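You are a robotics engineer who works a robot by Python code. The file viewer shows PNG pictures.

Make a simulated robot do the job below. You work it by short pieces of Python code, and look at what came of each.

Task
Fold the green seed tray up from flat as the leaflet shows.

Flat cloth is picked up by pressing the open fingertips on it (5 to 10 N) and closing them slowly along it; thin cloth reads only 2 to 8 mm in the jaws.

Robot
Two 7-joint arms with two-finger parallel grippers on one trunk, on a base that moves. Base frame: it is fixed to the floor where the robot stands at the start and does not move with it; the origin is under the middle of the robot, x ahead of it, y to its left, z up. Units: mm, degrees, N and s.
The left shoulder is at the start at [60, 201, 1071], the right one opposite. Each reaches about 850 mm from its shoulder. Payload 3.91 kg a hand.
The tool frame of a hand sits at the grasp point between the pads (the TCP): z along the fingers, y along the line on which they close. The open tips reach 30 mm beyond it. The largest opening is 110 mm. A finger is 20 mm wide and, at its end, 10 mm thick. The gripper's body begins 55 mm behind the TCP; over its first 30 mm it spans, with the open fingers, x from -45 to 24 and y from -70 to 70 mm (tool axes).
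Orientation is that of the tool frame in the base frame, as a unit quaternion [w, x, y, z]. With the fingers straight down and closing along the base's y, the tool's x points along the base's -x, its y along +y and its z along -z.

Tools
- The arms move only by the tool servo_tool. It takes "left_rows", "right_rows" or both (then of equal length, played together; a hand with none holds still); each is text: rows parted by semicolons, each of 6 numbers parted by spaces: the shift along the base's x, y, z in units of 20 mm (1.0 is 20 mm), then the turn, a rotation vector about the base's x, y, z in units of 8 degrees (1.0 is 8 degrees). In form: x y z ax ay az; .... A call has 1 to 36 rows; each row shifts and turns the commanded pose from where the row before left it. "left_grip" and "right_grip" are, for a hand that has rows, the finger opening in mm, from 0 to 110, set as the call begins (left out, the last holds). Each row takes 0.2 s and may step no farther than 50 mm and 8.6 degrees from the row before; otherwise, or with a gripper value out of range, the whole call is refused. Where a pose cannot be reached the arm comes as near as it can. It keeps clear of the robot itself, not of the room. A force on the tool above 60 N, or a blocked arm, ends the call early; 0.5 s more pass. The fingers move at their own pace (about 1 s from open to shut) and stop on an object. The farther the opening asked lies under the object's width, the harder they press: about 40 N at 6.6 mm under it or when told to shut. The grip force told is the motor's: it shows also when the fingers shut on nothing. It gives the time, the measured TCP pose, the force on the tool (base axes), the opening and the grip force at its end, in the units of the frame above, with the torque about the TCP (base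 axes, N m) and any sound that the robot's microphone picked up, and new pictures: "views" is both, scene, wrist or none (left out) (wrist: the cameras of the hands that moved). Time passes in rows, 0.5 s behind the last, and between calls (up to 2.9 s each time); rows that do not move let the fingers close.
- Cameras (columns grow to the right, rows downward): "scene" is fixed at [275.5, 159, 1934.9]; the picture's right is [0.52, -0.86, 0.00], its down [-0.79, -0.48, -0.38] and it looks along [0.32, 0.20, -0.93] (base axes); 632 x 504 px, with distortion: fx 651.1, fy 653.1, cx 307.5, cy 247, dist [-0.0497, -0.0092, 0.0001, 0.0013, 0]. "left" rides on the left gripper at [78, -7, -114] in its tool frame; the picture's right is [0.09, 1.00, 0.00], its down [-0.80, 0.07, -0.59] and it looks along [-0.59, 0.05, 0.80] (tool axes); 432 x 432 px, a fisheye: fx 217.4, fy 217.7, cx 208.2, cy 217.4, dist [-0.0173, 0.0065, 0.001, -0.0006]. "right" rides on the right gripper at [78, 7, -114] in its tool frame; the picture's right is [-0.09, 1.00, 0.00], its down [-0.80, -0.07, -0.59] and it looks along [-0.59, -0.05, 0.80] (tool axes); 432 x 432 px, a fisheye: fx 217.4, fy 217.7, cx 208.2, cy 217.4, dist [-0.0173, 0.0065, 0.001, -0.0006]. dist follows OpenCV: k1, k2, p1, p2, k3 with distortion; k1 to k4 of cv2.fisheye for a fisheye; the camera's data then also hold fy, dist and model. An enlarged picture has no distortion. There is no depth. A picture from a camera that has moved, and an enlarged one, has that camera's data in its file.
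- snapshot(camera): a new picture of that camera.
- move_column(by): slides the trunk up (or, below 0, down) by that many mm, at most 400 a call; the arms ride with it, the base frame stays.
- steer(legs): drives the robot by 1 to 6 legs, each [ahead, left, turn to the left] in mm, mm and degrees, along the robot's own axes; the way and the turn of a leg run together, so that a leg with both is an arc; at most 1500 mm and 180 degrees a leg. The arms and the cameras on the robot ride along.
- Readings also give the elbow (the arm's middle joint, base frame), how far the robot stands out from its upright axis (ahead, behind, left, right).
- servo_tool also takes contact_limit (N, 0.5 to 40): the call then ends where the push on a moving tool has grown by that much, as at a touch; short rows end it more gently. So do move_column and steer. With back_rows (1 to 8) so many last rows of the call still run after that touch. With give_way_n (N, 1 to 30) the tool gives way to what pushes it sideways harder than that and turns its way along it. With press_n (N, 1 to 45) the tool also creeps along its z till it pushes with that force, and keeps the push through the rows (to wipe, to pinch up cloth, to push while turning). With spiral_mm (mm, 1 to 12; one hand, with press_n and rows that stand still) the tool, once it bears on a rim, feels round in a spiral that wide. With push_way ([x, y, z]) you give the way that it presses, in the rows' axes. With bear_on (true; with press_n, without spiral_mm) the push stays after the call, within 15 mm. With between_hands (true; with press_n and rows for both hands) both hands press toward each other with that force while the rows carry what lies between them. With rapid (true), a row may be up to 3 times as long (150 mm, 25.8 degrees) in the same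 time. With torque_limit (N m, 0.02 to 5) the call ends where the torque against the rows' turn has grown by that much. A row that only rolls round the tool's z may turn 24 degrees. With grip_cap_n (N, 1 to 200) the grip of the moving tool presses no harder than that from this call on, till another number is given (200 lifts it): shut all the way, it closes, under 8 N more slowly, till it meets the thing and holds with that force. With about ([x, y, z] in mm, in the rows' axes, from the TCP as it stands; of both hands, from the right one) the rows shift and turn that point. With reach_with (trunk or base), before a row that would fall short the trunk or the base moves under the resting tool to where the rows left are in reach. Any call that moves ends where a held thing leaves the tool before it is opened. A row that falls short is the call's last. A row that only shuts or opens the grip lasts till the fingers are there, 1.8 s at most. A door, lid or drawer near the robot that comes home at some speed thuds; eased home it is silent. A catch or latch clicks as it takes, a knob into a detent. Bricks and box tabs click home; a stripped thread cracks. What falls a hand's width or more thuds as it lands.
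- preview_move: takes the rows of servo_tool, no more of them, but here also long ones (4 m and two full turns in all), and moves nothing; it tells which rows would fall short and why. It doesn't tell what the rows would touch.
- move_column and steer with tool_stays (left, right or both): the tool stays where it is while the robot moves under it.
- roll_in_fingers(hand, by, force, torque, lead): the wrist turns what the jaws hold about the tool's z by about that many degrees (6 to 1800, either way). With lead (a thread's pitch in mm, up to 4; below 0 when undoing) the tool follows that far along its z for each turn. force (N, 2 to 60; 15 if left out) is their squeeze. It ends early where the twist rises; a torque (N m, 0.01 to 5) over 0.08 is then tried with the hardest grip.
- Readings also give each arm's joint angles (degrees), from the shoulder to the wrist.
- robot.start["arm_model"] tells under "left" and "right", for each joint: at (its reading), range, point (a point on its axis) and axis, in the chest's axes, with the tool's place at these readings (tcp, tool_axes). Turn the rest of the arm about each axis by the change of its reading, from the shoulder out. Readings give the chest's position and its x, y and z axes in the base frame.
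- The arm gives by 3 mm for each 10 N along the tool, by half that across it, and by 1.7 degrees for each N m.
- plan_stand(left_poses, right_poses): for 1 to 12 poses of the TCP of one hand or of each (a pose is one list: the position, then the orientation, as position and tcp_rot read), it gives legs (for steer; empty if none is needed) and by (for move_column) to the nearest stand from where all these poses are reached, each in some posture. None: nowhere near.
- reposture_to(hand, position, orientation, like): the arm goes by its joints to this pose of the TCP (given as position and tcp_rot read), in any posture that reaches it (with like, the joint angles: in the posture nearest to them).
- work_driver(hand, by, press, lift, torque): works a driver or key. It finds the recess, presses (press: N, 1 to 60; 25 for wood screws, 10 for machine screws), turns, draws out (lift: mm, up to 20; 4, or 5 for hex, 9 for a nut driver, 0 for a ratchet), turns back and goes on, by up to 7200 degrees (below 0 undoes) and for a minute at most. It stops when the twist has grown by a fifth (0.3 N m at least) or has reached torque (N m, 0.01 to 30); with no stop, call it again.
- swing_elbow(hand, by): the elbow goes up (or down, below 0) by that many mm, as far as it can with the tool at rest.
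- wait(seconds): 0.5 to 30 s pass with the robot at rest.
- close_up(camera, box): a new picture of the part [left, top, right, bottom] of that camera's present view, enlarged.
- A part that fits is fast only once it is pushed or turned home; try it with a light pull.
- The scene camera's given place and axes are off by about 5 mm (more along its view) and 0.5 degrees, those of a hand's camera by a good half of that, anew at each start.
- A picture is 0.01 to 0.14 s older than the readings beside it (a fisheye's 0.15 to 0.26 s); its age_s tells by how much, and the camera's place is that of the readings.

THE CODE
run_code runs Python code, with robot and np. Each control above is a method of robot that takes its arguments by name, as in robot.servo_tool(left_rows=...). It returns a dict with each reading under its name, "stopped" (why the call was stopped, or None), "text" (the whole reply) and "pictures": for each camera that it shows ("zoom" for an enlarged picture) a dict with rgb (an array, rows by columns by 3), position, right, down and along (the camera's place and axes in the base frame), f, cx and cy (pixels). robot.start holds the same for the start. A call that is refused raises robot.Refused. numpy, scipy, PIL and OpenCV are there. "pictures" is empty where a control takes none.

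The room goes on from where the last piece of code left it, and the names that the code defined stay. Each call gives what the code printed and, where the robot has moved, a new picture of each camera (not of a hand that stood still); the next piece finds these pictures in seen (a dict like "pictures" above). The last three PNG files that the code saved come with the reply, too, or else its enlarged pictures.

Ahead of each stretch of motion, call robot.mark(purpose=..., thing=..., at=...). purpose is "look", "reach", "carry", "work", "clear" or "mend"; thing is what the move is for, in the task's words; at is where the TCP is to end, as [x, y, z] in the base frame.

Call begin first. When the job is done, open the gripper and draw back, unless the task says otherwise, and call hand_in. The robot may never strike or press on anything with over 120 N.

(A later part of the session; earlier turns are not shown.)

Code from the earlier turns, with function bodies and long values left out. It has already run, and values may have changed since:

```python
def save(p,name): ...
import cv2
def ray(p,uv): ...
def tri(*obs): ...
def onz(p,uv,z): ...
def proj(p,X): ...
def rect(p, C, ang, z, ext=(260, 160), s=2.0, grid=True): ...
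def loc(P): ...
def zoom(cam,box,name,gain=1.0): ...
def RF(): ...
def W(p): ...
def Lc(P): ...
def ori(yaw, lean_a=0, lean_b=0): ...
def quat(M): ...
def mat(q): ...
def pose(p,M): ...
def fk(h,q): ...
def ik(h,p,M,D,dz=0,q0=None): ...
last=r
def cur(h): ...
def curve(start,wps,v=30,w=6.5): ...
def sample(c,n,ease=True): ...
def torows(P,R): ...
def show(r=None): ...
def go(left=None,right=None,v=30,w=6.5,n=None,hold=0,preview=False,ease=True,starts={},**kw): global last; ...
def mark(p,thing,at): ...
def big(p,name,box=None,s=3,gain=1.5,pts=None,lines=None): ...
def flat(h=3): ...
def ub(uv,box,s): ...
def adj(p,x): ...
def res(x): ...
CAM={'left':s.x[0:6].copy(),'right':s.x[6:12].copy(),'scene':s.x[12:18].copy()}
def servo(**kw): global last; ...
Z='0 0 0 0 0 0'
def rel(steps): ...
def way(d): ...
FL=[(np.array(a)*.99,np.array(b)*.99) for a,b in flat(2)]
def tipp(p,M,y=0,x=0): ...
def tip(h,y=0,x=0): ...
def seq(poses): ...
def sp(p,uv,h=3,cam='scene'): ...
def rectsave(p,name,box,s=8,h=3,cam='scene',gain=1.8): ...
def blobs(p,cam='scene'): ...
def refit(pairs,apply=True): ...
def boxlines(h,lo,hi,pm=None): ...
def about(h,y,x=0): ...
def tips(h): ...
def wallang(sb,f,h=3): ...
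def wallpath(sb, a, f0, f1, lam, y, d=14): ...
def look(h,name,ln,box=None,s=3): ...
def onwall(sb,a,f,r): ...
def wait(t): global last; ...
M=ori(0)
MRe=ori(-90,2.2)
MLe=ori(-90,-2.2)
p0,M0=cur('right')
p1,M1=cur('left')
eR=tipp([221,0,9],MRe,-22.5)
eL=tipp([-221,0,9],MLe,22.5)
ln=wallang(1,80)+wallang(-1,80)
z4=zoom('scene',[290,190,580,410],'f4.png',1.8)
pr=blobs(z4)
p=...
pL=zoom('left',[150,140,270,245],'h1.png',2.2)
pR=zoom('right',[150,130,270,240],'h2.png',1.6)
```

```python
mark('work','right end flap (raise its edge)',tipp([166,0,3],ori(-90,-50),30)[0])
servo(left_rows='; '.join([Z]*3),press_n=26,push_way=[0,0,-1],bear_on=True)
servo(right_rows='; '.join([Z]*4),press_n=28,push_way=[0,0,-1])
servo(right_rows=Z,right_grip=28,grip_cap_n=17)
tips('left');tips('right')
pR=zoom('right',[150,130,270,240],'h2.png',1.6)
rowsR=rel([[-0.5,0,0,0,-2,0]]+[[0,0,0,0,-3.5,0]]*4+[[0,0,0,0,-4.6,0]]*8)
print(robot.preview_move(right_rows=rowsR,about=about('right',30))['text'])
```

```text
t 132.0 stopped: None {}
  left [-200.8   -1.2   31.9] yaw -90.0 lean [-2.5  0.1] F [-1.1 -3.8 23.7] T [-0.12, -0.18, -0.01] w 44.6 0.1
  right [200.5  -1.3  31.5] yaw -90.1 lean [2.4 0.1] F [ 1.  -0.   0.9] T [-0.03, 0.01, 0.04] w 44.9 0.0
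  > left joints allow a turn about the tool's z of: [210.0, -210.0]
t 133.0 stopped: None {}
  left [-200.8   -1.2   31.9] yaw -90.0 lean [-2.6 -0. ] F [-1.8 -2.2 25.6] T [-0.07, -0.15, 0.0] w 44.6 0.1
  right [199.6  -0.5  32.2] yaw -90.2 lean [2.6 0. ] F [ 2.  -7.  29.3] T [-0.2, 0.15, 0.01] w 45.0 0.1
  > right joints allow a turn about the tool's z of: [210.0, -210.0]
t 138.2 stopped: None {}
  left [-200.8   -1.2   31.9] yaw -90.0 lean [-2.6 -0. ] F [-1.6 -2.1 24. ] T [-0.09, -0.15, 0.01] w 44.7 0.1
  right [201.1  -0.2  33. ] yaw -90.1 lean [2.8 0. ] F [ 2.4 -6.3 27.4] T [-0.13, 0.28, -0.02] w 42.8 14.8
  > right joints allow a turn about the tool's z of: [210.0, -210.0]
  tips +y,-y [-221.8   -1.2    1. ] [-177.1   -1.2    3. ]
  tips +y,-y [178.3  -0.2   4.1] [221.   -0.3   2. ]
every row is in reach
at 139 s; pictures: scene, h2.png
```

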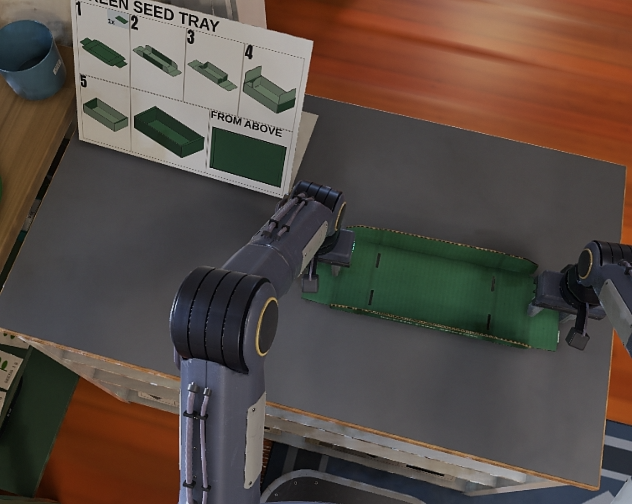

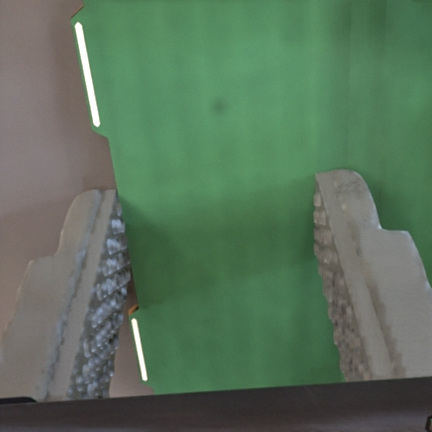

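```python
servo(right_rows=rowsR,about=about('right',30),press_n=28,push_way=[0,0,-1])
tips('right');print(last['right_joint angles'])
look('right','h2.png',FL);
```

```text
t 143.8 stopped: None {}
  left [-200.7   -1.1   31.9] yaw -90.0 lean [-2.8  0.2] F [ 0.2 -3.9 25.6] T [-0.07, -0.12, 0.02] w 44.7 0.2
  right [162.6   1.2  44.9] yaw -90.2 lean [-50.9  -0.1] F [-1.3 -3.3 26.9] T [-0.16, -0.01, -0.04] w 40.8 14.5
  > right joints allow a turn about the tool's z of: [180.0, -220.0]
  tips +y,-y [173.    1.5  10.2] [198.7   1.1  41.9]
[-36.4, 74.2, -33.7, 70.0, -35.4, 71.2, 36.9]
at 144 s; pictures: scene, right, h2.png
```

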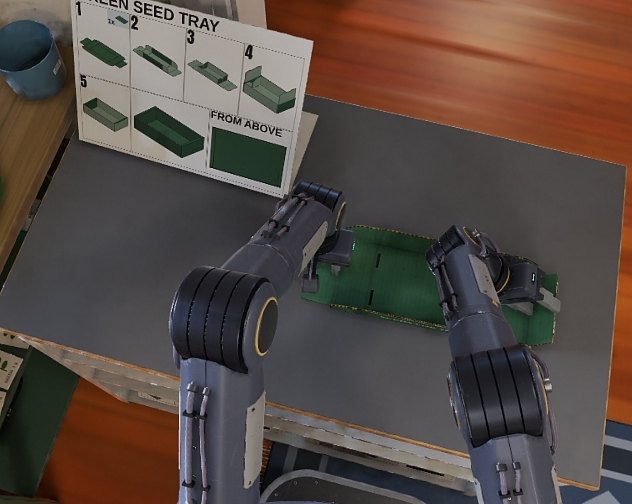

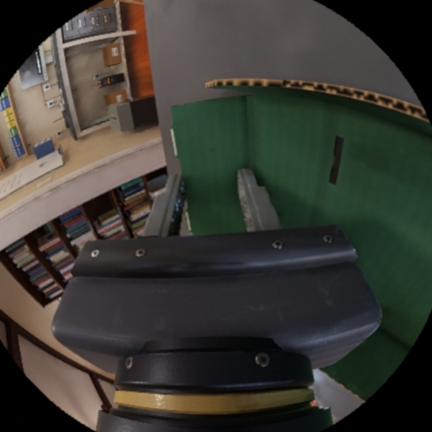

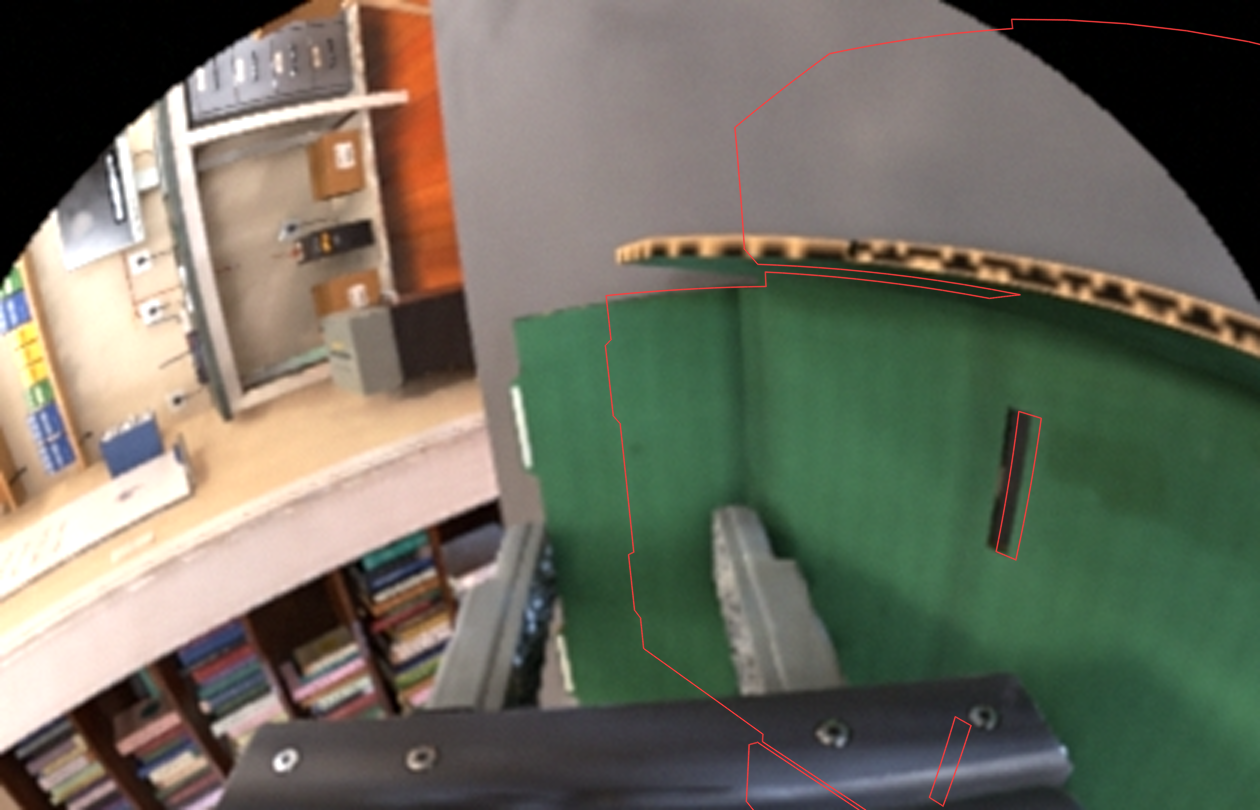

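```python
MV=ori(-90)
p0,M0=cur('right')
e=tipp([147,92,40],MV,33)
mark('reach','far right ear',e[0])
go(right=[(p0+[-3,0,10],M0),tipp([150,25,55],ori(-90,-25),33),tipp([147,78,63],ori(-90,-5),33),e],starts={'right':(p0+[0,0.5,-7],ori(-90,-51))},v=16,w=7,right_grip=46,grip_cap_n=200,hold=1,ease=False)
tips('right')
def flap(sa,f,t1,t2):
    P=[np.array([108.5,1.5])]
    for L,t in ((53,f),(7.1,f+t1),(49.7,f+t1+t2)): P.append(P[-1]+L*np.array([np.cos(np.radians(t)),np.sin(np.radians(t))]))
    out=[]
    for i,(w0,w1) in enumerate(((67.6,67.6),(64.3,64.3),(64.3,60.5))):
        c=[[sa*P[i][0],w0,P[i][1]],[sa*P[i+1][0],w1,P[i+1][1]],[sa*P[i+1][0],-w1,P[i+1][1]],[sa*P[i][0],-w0,P[i][1]]]
        out+=[(np.array(x),np.array(y)) for x,y in zip(c[:-1],c[1:])]
    return out
ln=wallang(1,81)+wallang(-1,81)+flap(1,0,0,22)
p=look('right','h2.png',ln+FL)
z4=zoom('scene',[290,190,580,410],'f4.png',1.8);big(adj(z4,CAM['scene']),'f4.png',None,2,1.8,lines=ln+FL)
pr=blobs(z4);print(len(pr))
if len(pr)>=3: refit(pr,False)
```

```text
t 146.3 stopped: None {}
  left [-200.7   -1.1   31.9] yaw -90.0 lean [-2.5  0.2] F [-1.6 -5.4 24.5] T [-0.11, -0.13, 0.0] w 44.7 0.1
  right [180.2  90.1  66.8] yaw -90.1 lean [ 0.5 -0.3] F [ 0.2 -0.6  0.4] T [-0.01, -0.02, 0.0] w 45.7 0.0
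  > right joints allow a turn about the tool's z of: [190.0, -190.0]
  tips +y,-y [157.1  90.4  37. ] [202.8  90.3  36.6]
5
shift [0.9 1.7] turn 1.21 res [-0.1 -3.4 -0.2  0.6 -1.8  0.3  1.8  2.2  0.3  0.3]
at 146 s; pictures: scene, right, h2.png, f4.png
```

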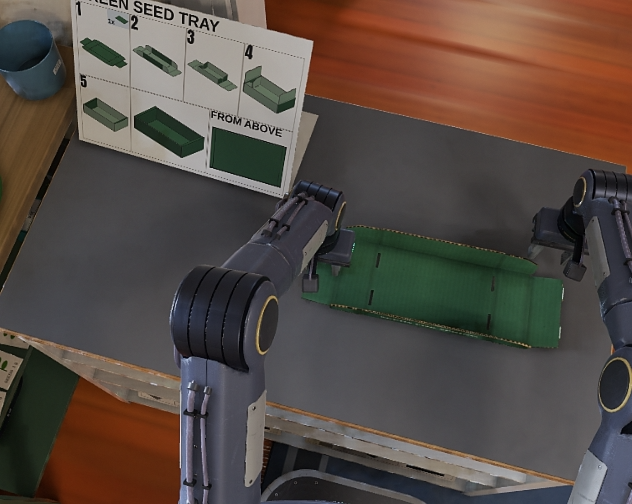

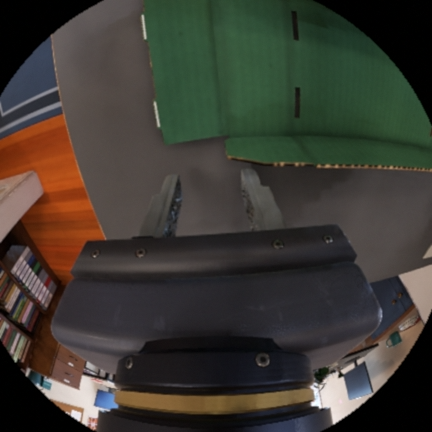

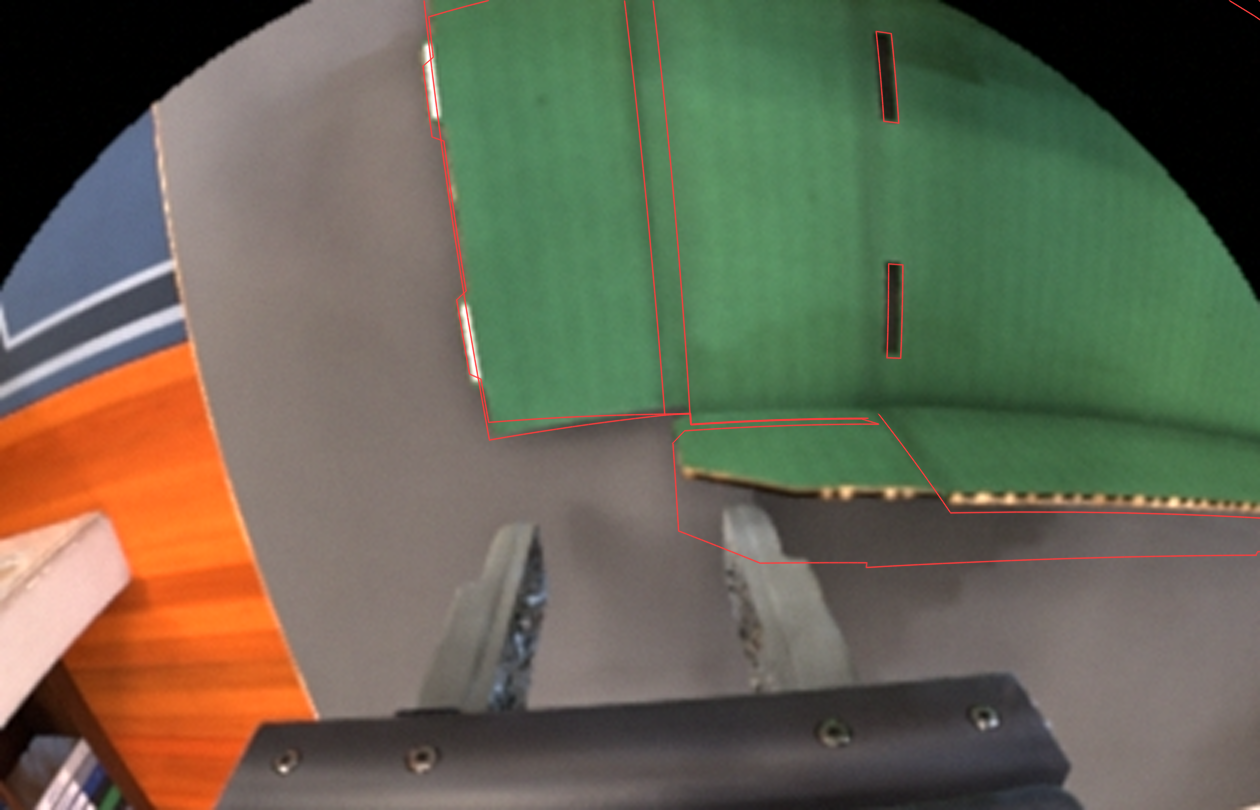

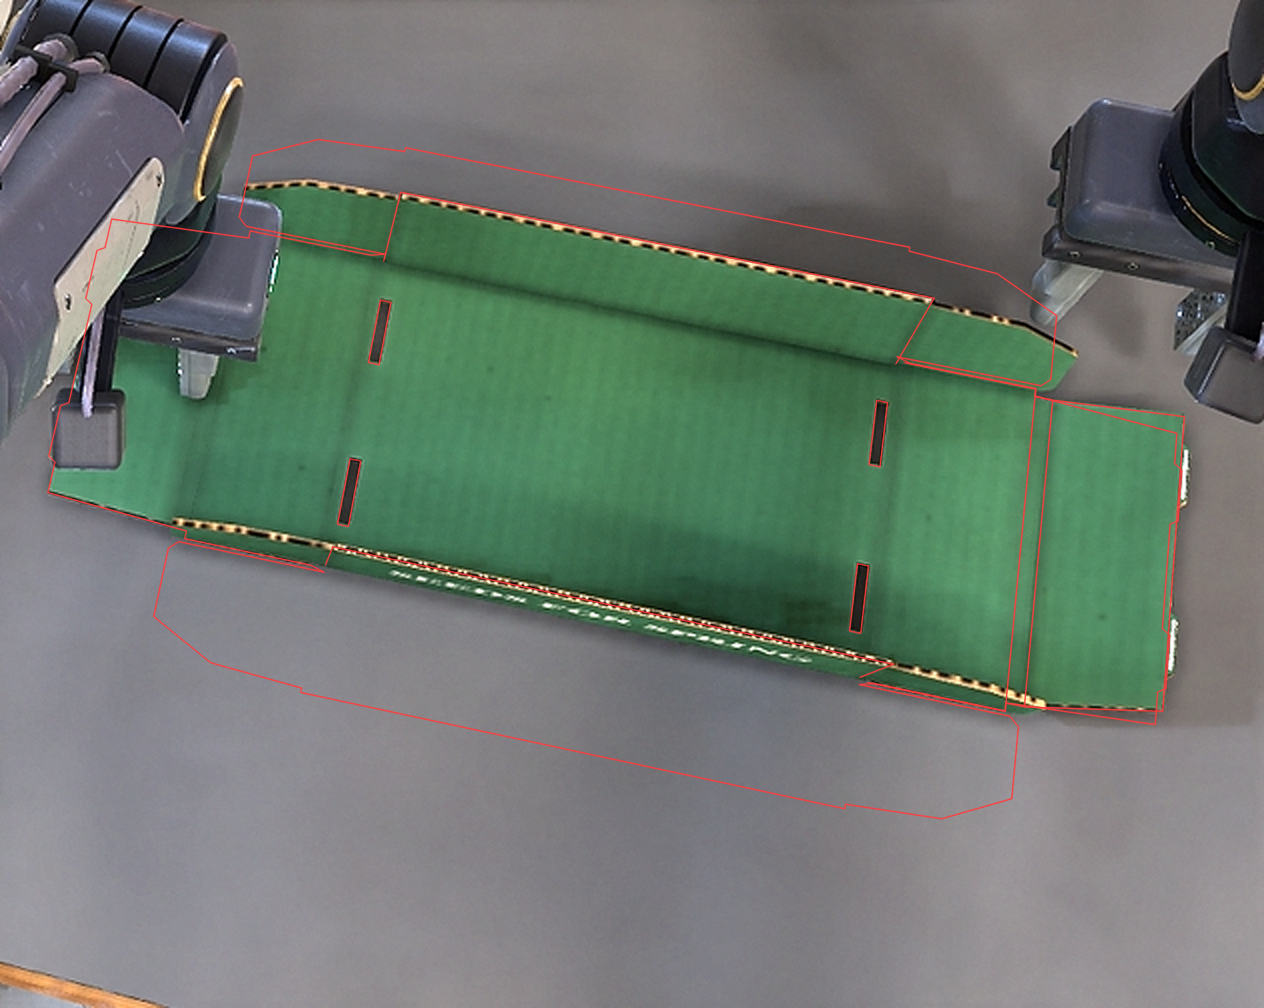

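```python
def earpt(sa,sb,psi,z=None,r=None,w=23):
    # TCP pose that puts the inner finger's leading corner on the ear at angle psi
    t=np.radians(psi)
    if z is None: z=np.interp(psi,[0,40,80,160],[25,24,19,18])
    Hb=66.3+0.16*z
    if psi<=90: r=r or np.interp(psi,[0,45,90],[42,45,53]);off=10
    else: r=r or np.interp(psi,[90,120,160],[33,37,39]);off=-10
    a=105.2+r*np.cos(t)+1.5*np.sin(t);b=Hb-r*np.sin(t)+1.5*np.cos(t)+off
    return tipp([sa*a,sb*b,z],MV,sa*(w+10))
wp=[earpt(1,1,x) for x in (-8,0,15,30,45,60,75,90,105,120,135,150)]
mark('work','far right ear (fold in)',wp[-1][0])
go(right=wp,v=10,hold=2)
tips('right')
def ear(sa,sb,f,psi):
    f=np.radians(f);t=np.radians(psi);up=np.array([0,sb*np.cos(f),np.sin(f)]);inn=np.array([0,-sb*np.sin(f),np.cos(f)]);d=np.array([sa*np.cos(t),0,0])+np.sin(t)*inn
    c=[np.array([sa*105.2,sb*66.3,1.5])+s*d+h*up for s,h in ((0,3),(58,3),(61.7,6.5),(61.7,35),(36.4,48.2),(0,50.5),(0,3))]
    return list(zip(c[:-1],c[1:]))
ln=wallang(1,81)+wallang(-1,81)+ear(1,1,81,150)
p=look('right','h2.png',ln+FL)
z4=zoom('scene',[290,190,580,410],'f4.png',1.8);big(adj(z4,CAM['scene']),'f4.png',None,2,1.8,lines=ln+FL)
```

```text
t 149.7 stopped: None {}
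  left [-200.8   -1.1   31.9] yaw -90.0 lean [-2.5  0.2] F [-1.6 -3.5 26.3] T [-0.09, -0.18, 0.01] w 44.7 0.2
  right [108.3  39.   49.4] yaw -90.4 lean [0.5 0. ] F [ 2.9 -0.1  5.6] T [0.07, 0.22, -0.01] w 45.6 0.0
  > right joints allow a turn about the tool's z of: [190.0, -210.0]
  tips +y,-y [85.2 39.1 19.6] [130.8  38.8  19.2]
at 150 s; pictures: scene, right, h2.png, f4.png
```

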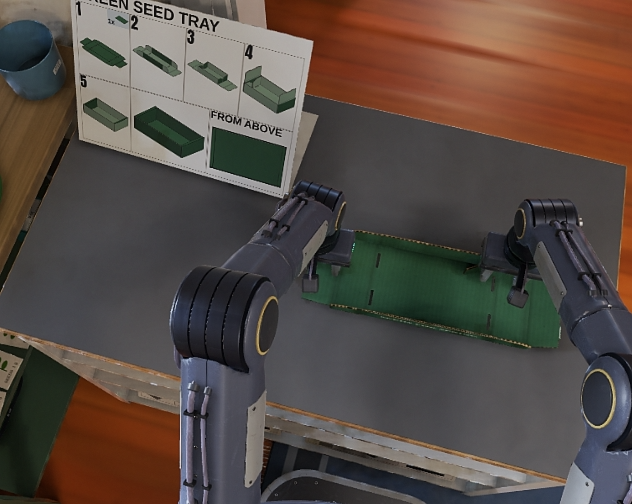

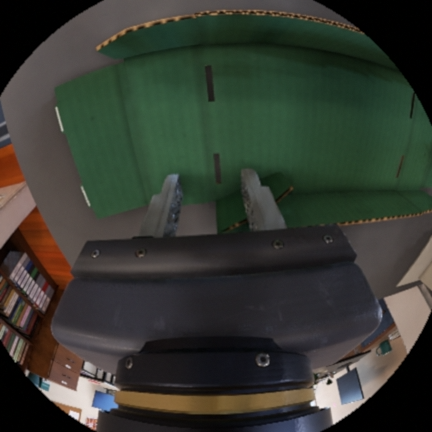

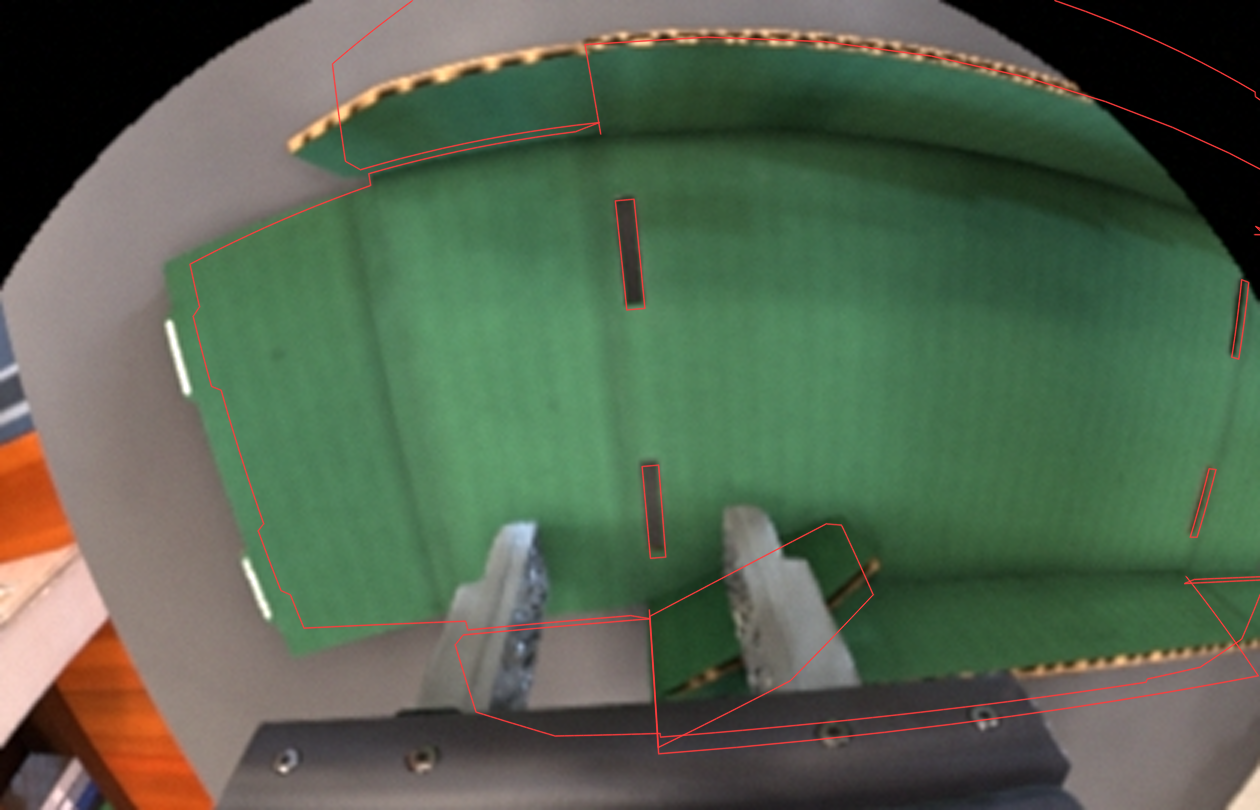

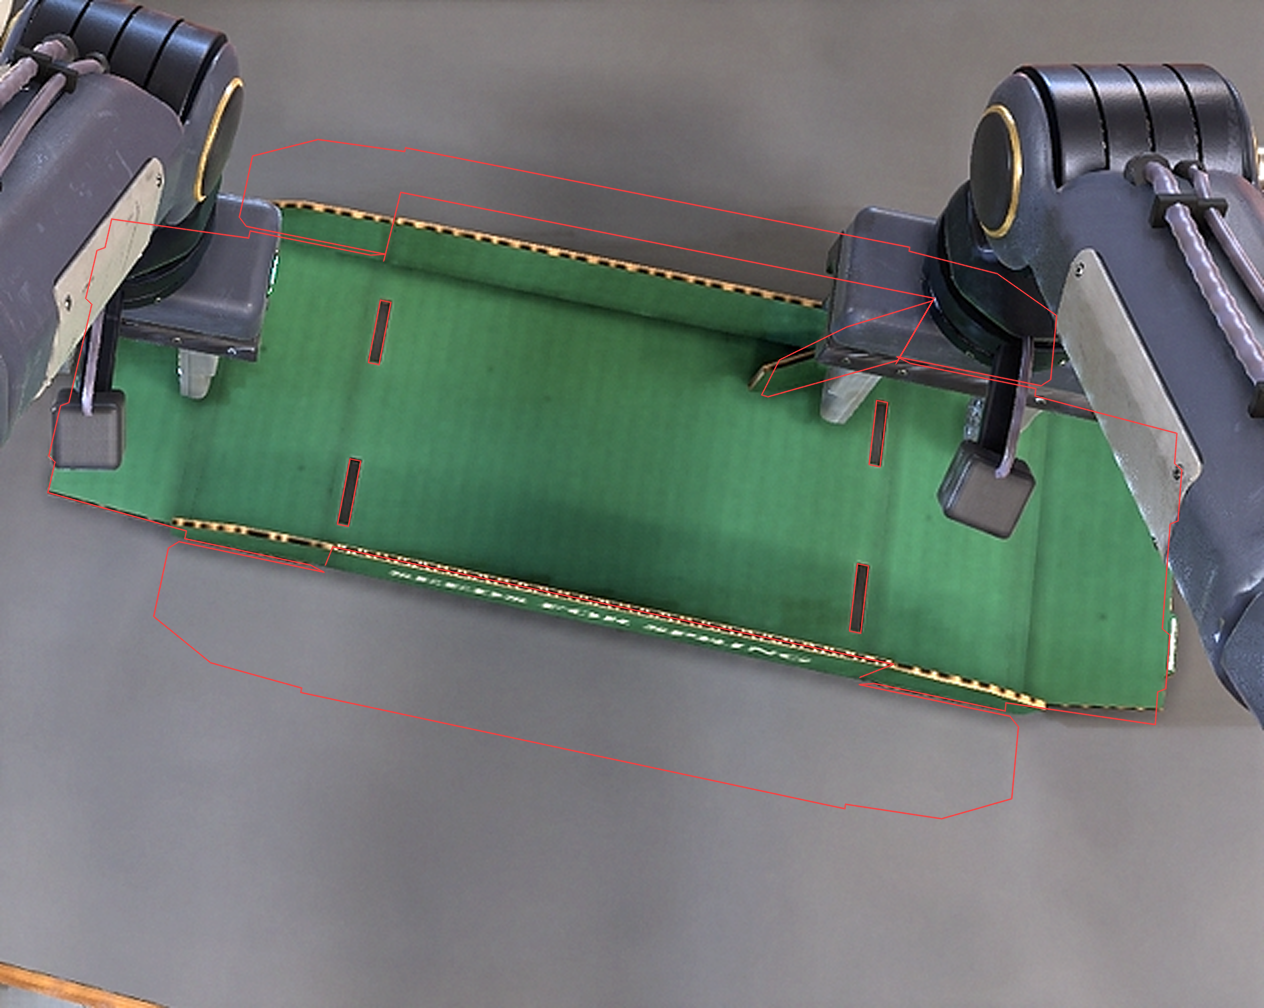

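```python
wait(2)
def backoff(sa,sb): return [earpt(sa,sb,135,23),earpt(sa,sb,115,28),earpt(sa,sb,95,35),tipp([sa*118,sb*18,50],MV,sa*33)]
e=tipp([147,-93,40],MV,33)
mark('reach','near right ear',e[0])
go(right=backoff(1,1)+[tipp([136,-40,63],MV,33),tipp([146,-84,62],MV,33),e],v=18,hold=1)
tips('right')
ln=wallang(1,81)+wallang(-1,81)+ear(1,1,81,90)
p=look('right','h2.png',ln+FL)
def scene(ln,box=[290,190,580,410]):
    global z4
    z4=zoom('scene',box,'f4.png',1.8);big(adj(z4,CAM['scene']),'f4.png',None,2,1.8,lines=ln)
scene(ln+FL)
```

```text
t 151.7 stopped: None {}
  left [-200.8   -1.1   31.9] yaw -90.0 lean [-2.5  0.2] F [-2.3 -4.3 25.4] T [-0.11, -0.15, 0.02] w 44.7 0.0
  right [108.3  39.   49.3] yaw -90.2 lean [ 0.3 -0.2] F [ 2.6 -1.1  5.9] T [0.06, 0.18, 0.01] w 45.6 0.0
t 154.5 stopped: None {}
  left [-200.8   -1.    31.9] yaw -90.0 lean [-2.5  0.2] F [-1.1 -5.  24.7] T [-0.08, -0.12, 0.03] w 44.7 0.1
  right [177.9 -93.1  66.4] yaw -89.8 lean [-0.2  0.5] F [-0.  -1.4  0.1] T [0.03, -0.01, -0.01] w 45.6 0.1
  > right joints allow a turn about the tool's z of: [220.0, -210.0]
  tips +y,-y [155.1 -93.5  36.4] [200.7 -93.3  36.5]
at 155 s; pictures: scene, right, h2.png, f4.png
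```

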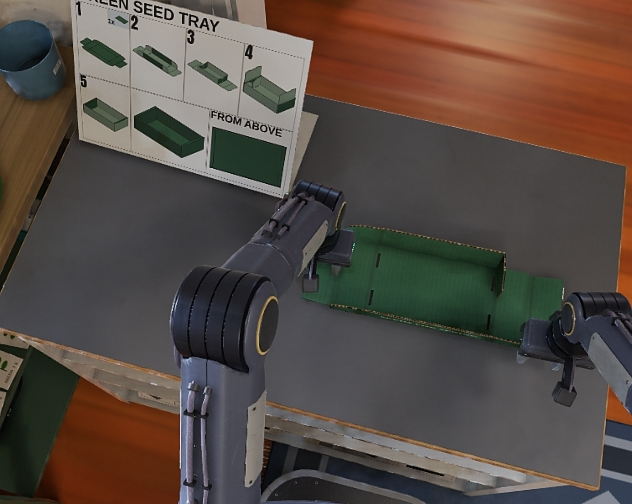

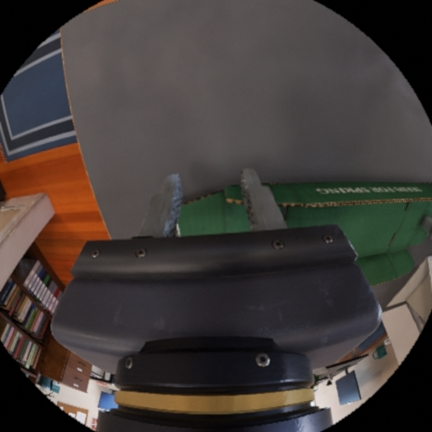

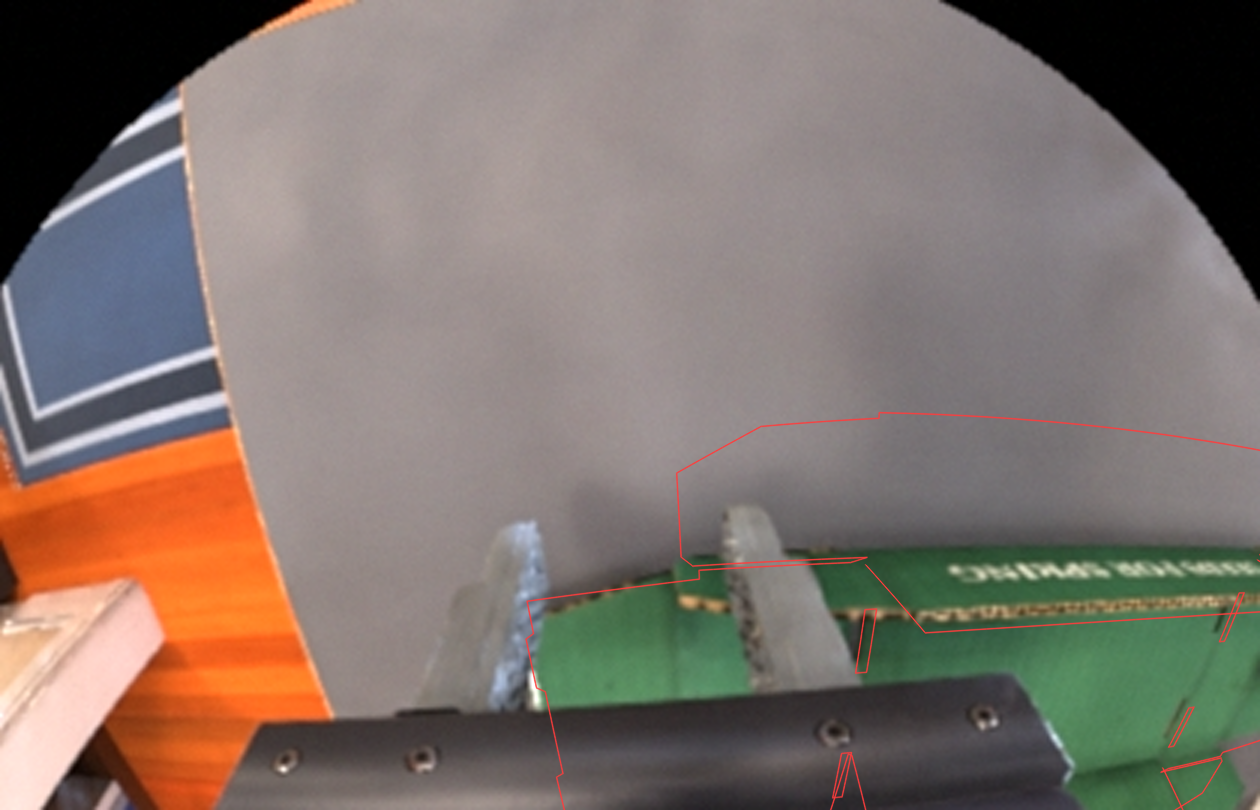

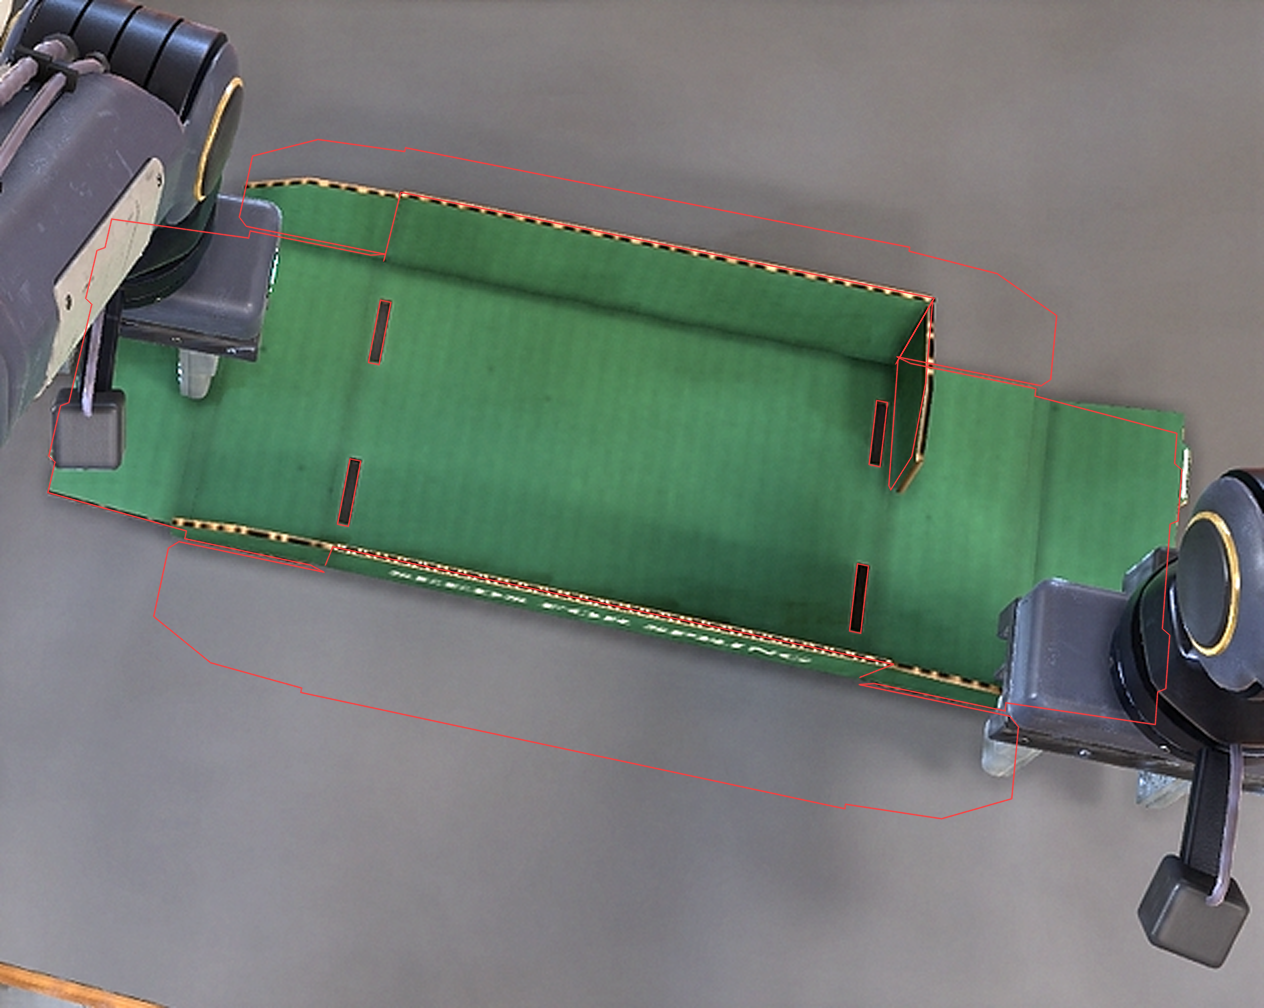

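```python
def earsweep(sa,sb): return [earpt(sa,sb,x,np.interp(x,[0,40,80,160],[24,24,21,20])) for x in (-8,0,15,30,45,60,75,90,105,120,135,152)]
wp=earsweep(1,-1)
mark('work','near right ear (fold in)',wp[-1][0])
go(right=wp,v=10,hold=10)
tips('right')
p=look('right','h2.png',ear(1,-1,85,152))
e=tipp([120,-10,62],MV,33)
mark('clear','near right ear',e[0])
go(right=backoff(1,-1)+[e],v=18,hold=1,ease=False)
ln=wallang(1,81)+wallang(-1,81)+ear(1,1,81,90)+ear(1,-1,81,90)
scene(ln+FL)
```

```text
t 159.6 stopped: None {}
  left [-200.7   -1.1   31.9] yaw -90.0 lean [-2.5  0.2] F [-1.6 -5.6 24.6] T [-0.08, -0.18, 0.05] w 44.7 0.0
  right [104.9 -40.4  51.7] yaw -90.4 lean [ 0.1 -0.1] F [-0.3 -0.4  1.4] T [0.02, 0.03, 0.0] w 45.6 0.1
  > right joints allow a turn about the tool's z of: [200.0, -220.0]
  tips +y,-y [ 82.  -40.2  21.8] [127.6 -40.5  21.7]
t 161.0 stopped: None {}
  left [-200.7   -1.1   31.9] yaw -90.0 lean [-2.5  0.2] F [-2.2 -3.8 26.7] T [-0.09, -0.18, 0.05] w 44.4 0.1
  right [153.2 -10.   90.3] yaw -89.9 lean [0.1 0.3] F [ 0.6 -0.8  0.5] T [-0.02, -0.0, -0.02] w 45.6 0.0
  > right joints allow a turn about the tool's z of: [210.0, -210.0]
at 161 s; pictures: scene, right, h2.png, f4.png
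```

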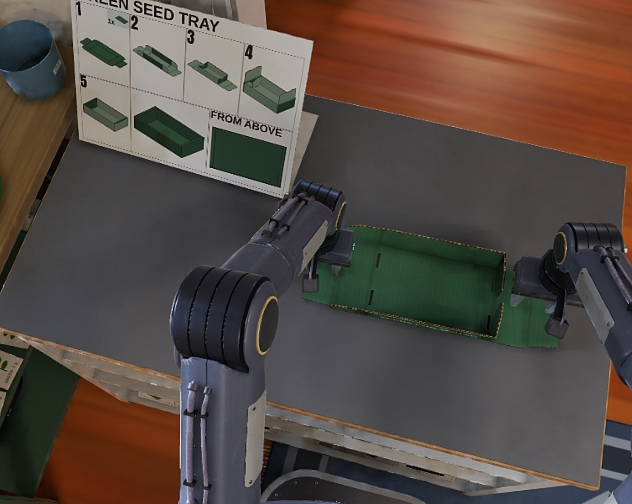

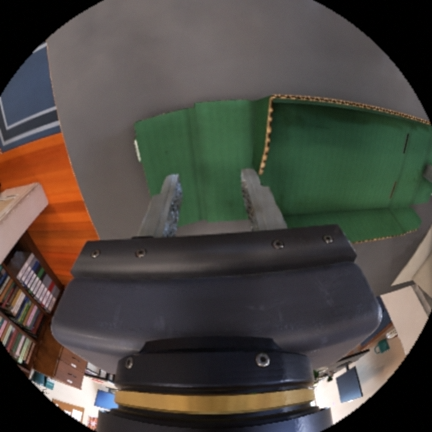

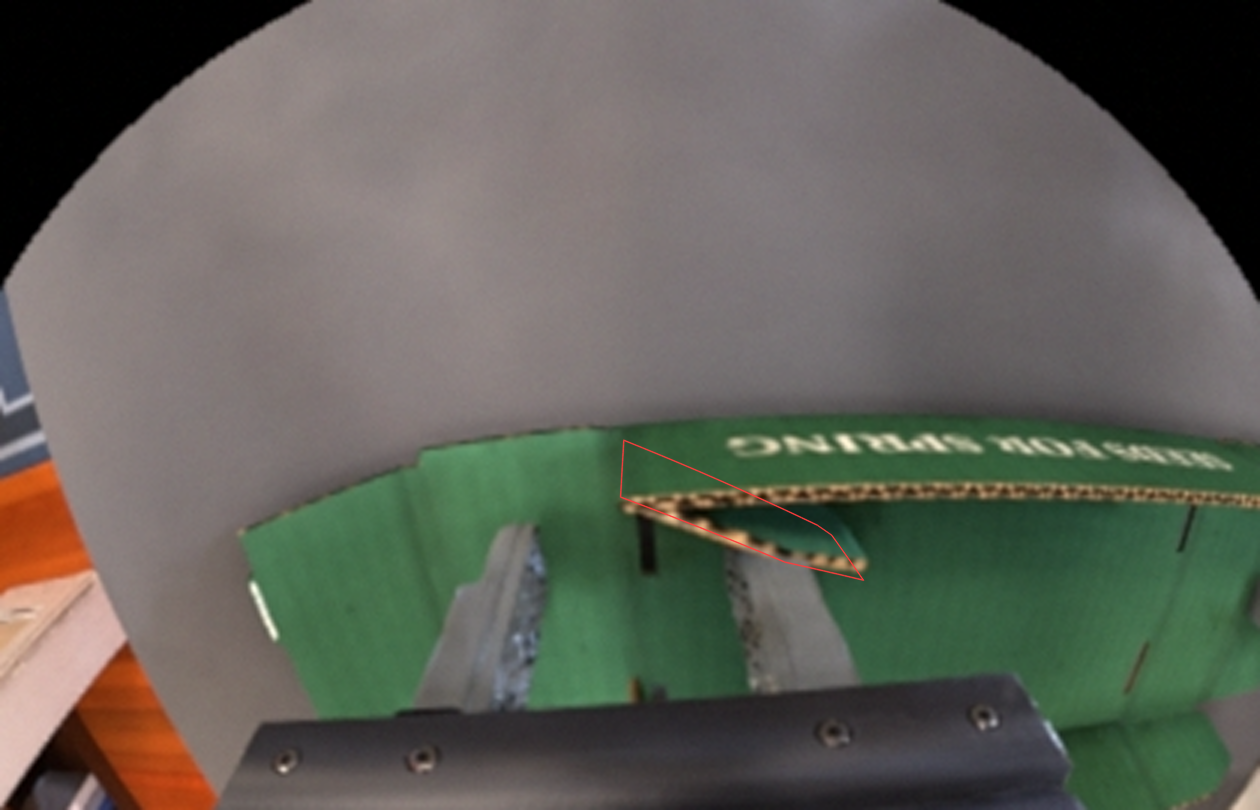

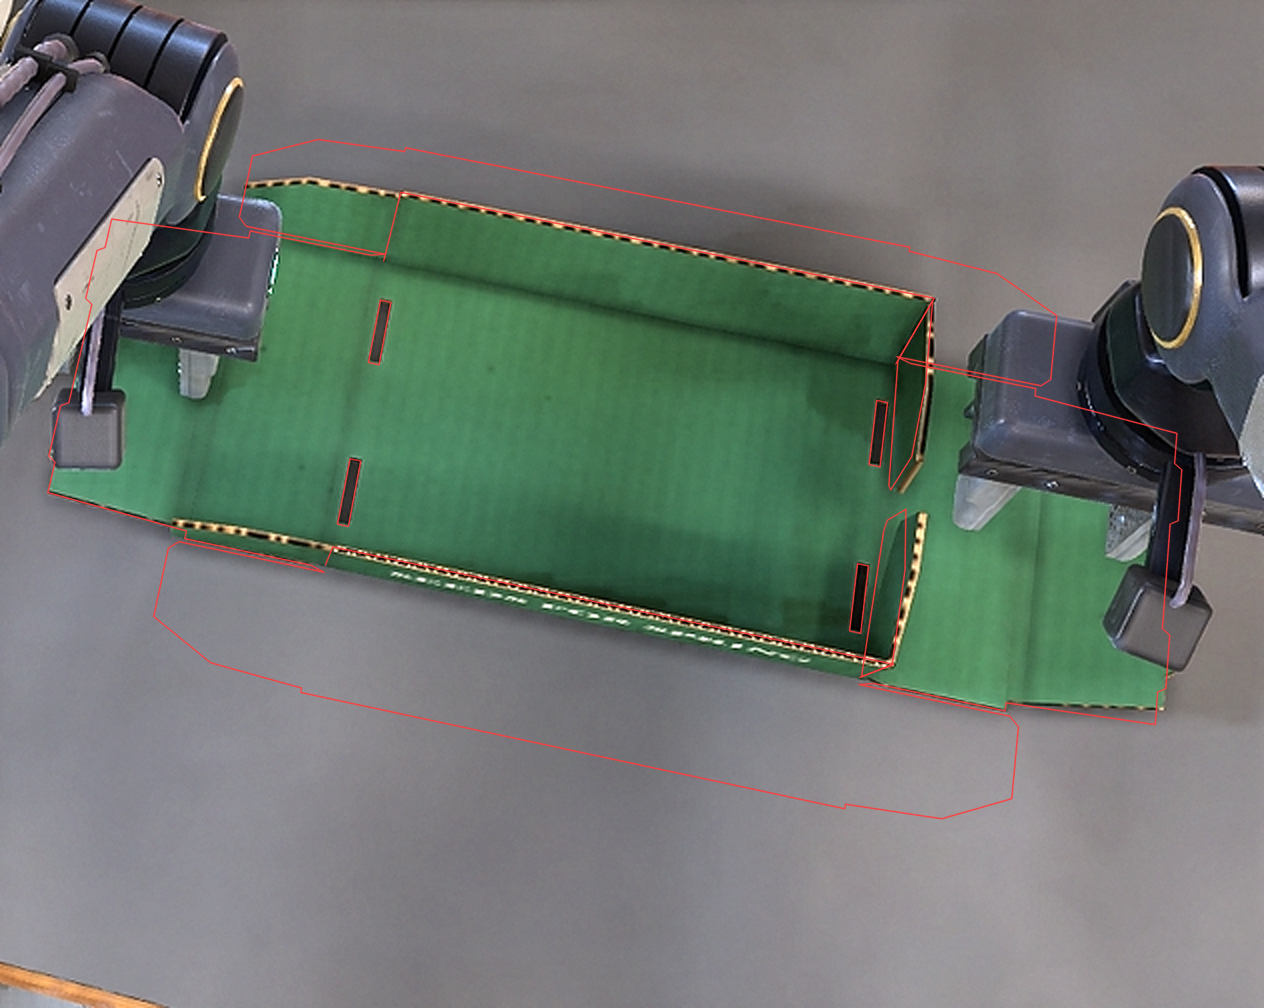

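```python
mark('work','left end flap (raise its edge)',tipp([-166,0,3],ori(-90,50),-30)[0])
servo(left_rows=Z,left_grip=28,grip_cap_n=17)
tips('left')
pL=zoom('left',[150,140,270,245],'h1.png',2.2)
rowsL=rel([[0.5,0,0,0,2,0]]+[[0,0,0,0,3.5,0]]*4+[[0,0,0,0,4.7,0]]*8)
pv=robot.preview_move(left_rows=rowsL,about=about('left',-30))['text'];print(pv)
if 'every row' in pv and last['left_gripper_force']>10 and 39<last['left_gripper_width']<44 and last['left_ft_force'][2]>15:
    servo(left_rows=rowsL,about=about('left',-30),press_n=28,push_way=[0,0,-1]);tips('left')
    look('left','h2.png',FL)
```

```text
t 166.2 stopped: None {}
  left [-201.2   -0.9   31.9] yaw -90.0 lean [-2.9 -0.1] F [-1.7 -3.3 25.4] T [-0.2, -0.19, 0.0] w 40.3 15.3
  right [153.2 -10.   89.9] yaw -89.9 lean [-0.1  0.2] F [0.4 0.2 0.5] T [0.01, -0.03, 0.0] w 45.6 0.1
  > left joints allow a turn about the tool's z of: [210.0, -210.0]
  tips +y,-y [-219.8   -0.8    0.9] [-179.5   -0.8    3. ]
every row is in reach
t 169.6 stopped: None {}
  left [-162.     1.1   37.2] yaw -89.6 lean [51.6  0.2] F [ 2.7 -1.5 25.4] T [-0.09, 0.09, -0.01] w 25.6 0.1
  right [154.8 -10.2  89.9] yaw -89.9 lean [0.  0.2] F [0.5 0.3 0.2] T [0.02, 0.0, 0.0] w 45.6 0.1
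  > left joints allow a turn about the tool's z of: [230.0, -180.0]
  tips +y,-y [-193.5    0.9   28.7] [-177.6    1.1    8.6]
at 170 s; pictures: scene, left, h1.png, h2.png
```

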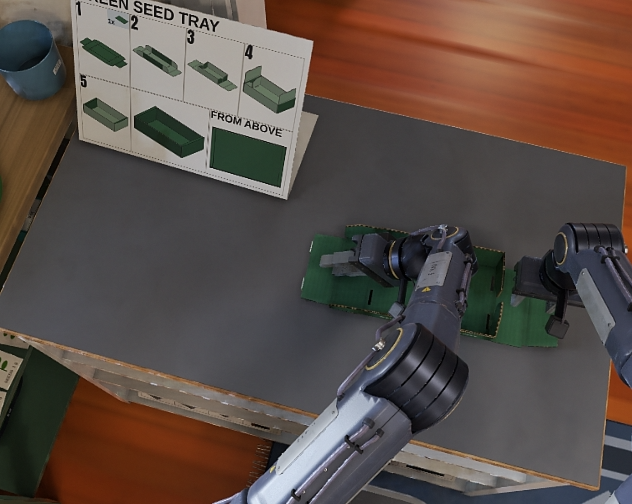

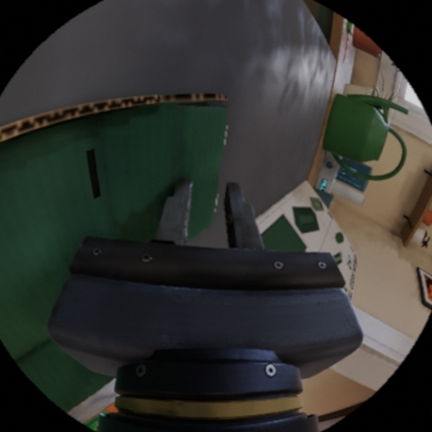

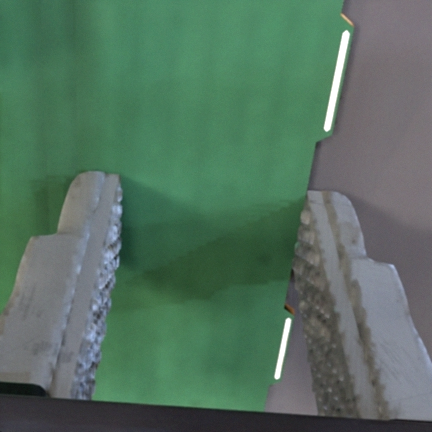

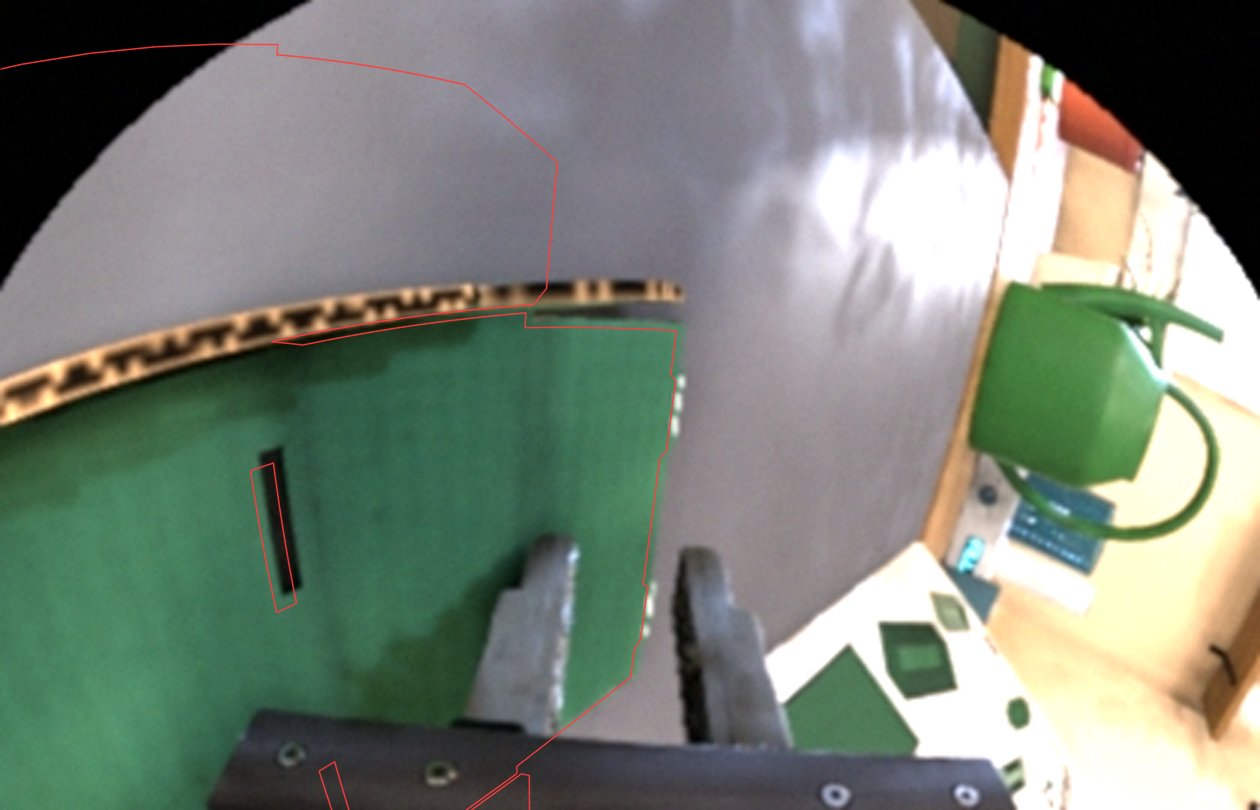

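```python
p0,M0=cur('left');MLe=ori(-90,-2.3)
e=tipp([-221.5,0,9],MLe,24)
mark('mend','left end flap',e[0])
go(left=[(p0+[0,0,20],ori(-90,45)),tipp([-214,0,28],ori(-90,15),24),e],starts={'left':(p0+[0,0,-7],M0)},v=14,w=7,left_grip=48,grip_cap_n=200,hold=1,ease=False)
tips('left')
scene(ln+FL);pr=[x for x in blobs(z4) if abs(x[0][0])<150];print(len(pr))
if len(pr)>=3: refit(pr)
def edgegap(h,sg):
    p=zoom(h,[150,140,270,245] if sg<0 else [150,130,270,240],'h1.png')
    im=np.asarray(p['rgb']).astype(float);g=cv2.GaussianBlur(im[...,1]-(im[...,0]+im[...,2])/2,(0,0),1);th=np.percentile(g,75)/2
    for row in (160,170):
        cs=np.nonzero(g[row]>th)[0];c=cs.max()+.5 if sg<0 else cs.min()-.5;print(h,row,c,sp(p,(c,row),3,h))
    w=last[h+'_gripper_width']/2;tips(h)
    big(adj(p,CAM[h]),'h1.png',None,2,2.2 if sg<0 else 1.6,pts=[tip(h,y,x) for y in (w,-w) for x in (10.8,-10.8)])
edgegap('left',-1)
```

```text
t 172.0 stopped: None {}
  left [-199.6   -1.5   36.6] yaw -90.6 lean [-2.7 -0. ] F [-0.4 -0.3  0.8] T [-0.02, 0.02, -0.01] w 47.7 0.1
  right [151.8 -10.1  90.8] yaw -89.9 lean [-0.1  0.4] F [ 0.4  0.5 -1.3] T [0.03, 0.03, 0.0] w 45.6 0.0
  > left joints allow a turn about the tool's z of: [210.0, -210.0]
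  tips +y,-y [-222.    -1.3    5.6] [-174.4   -1.8    7.8]
2
left 160 291.5 [-215.7  -18.8    3. ]
left 170 289.5 [-215.6  -16.3    3. ]
  tips +y,-y [-222.    -1.3    5.6] [-174.4   -1.8    7.8]
at 172 s; pictures: scene, left, f4.png, h1.png
```

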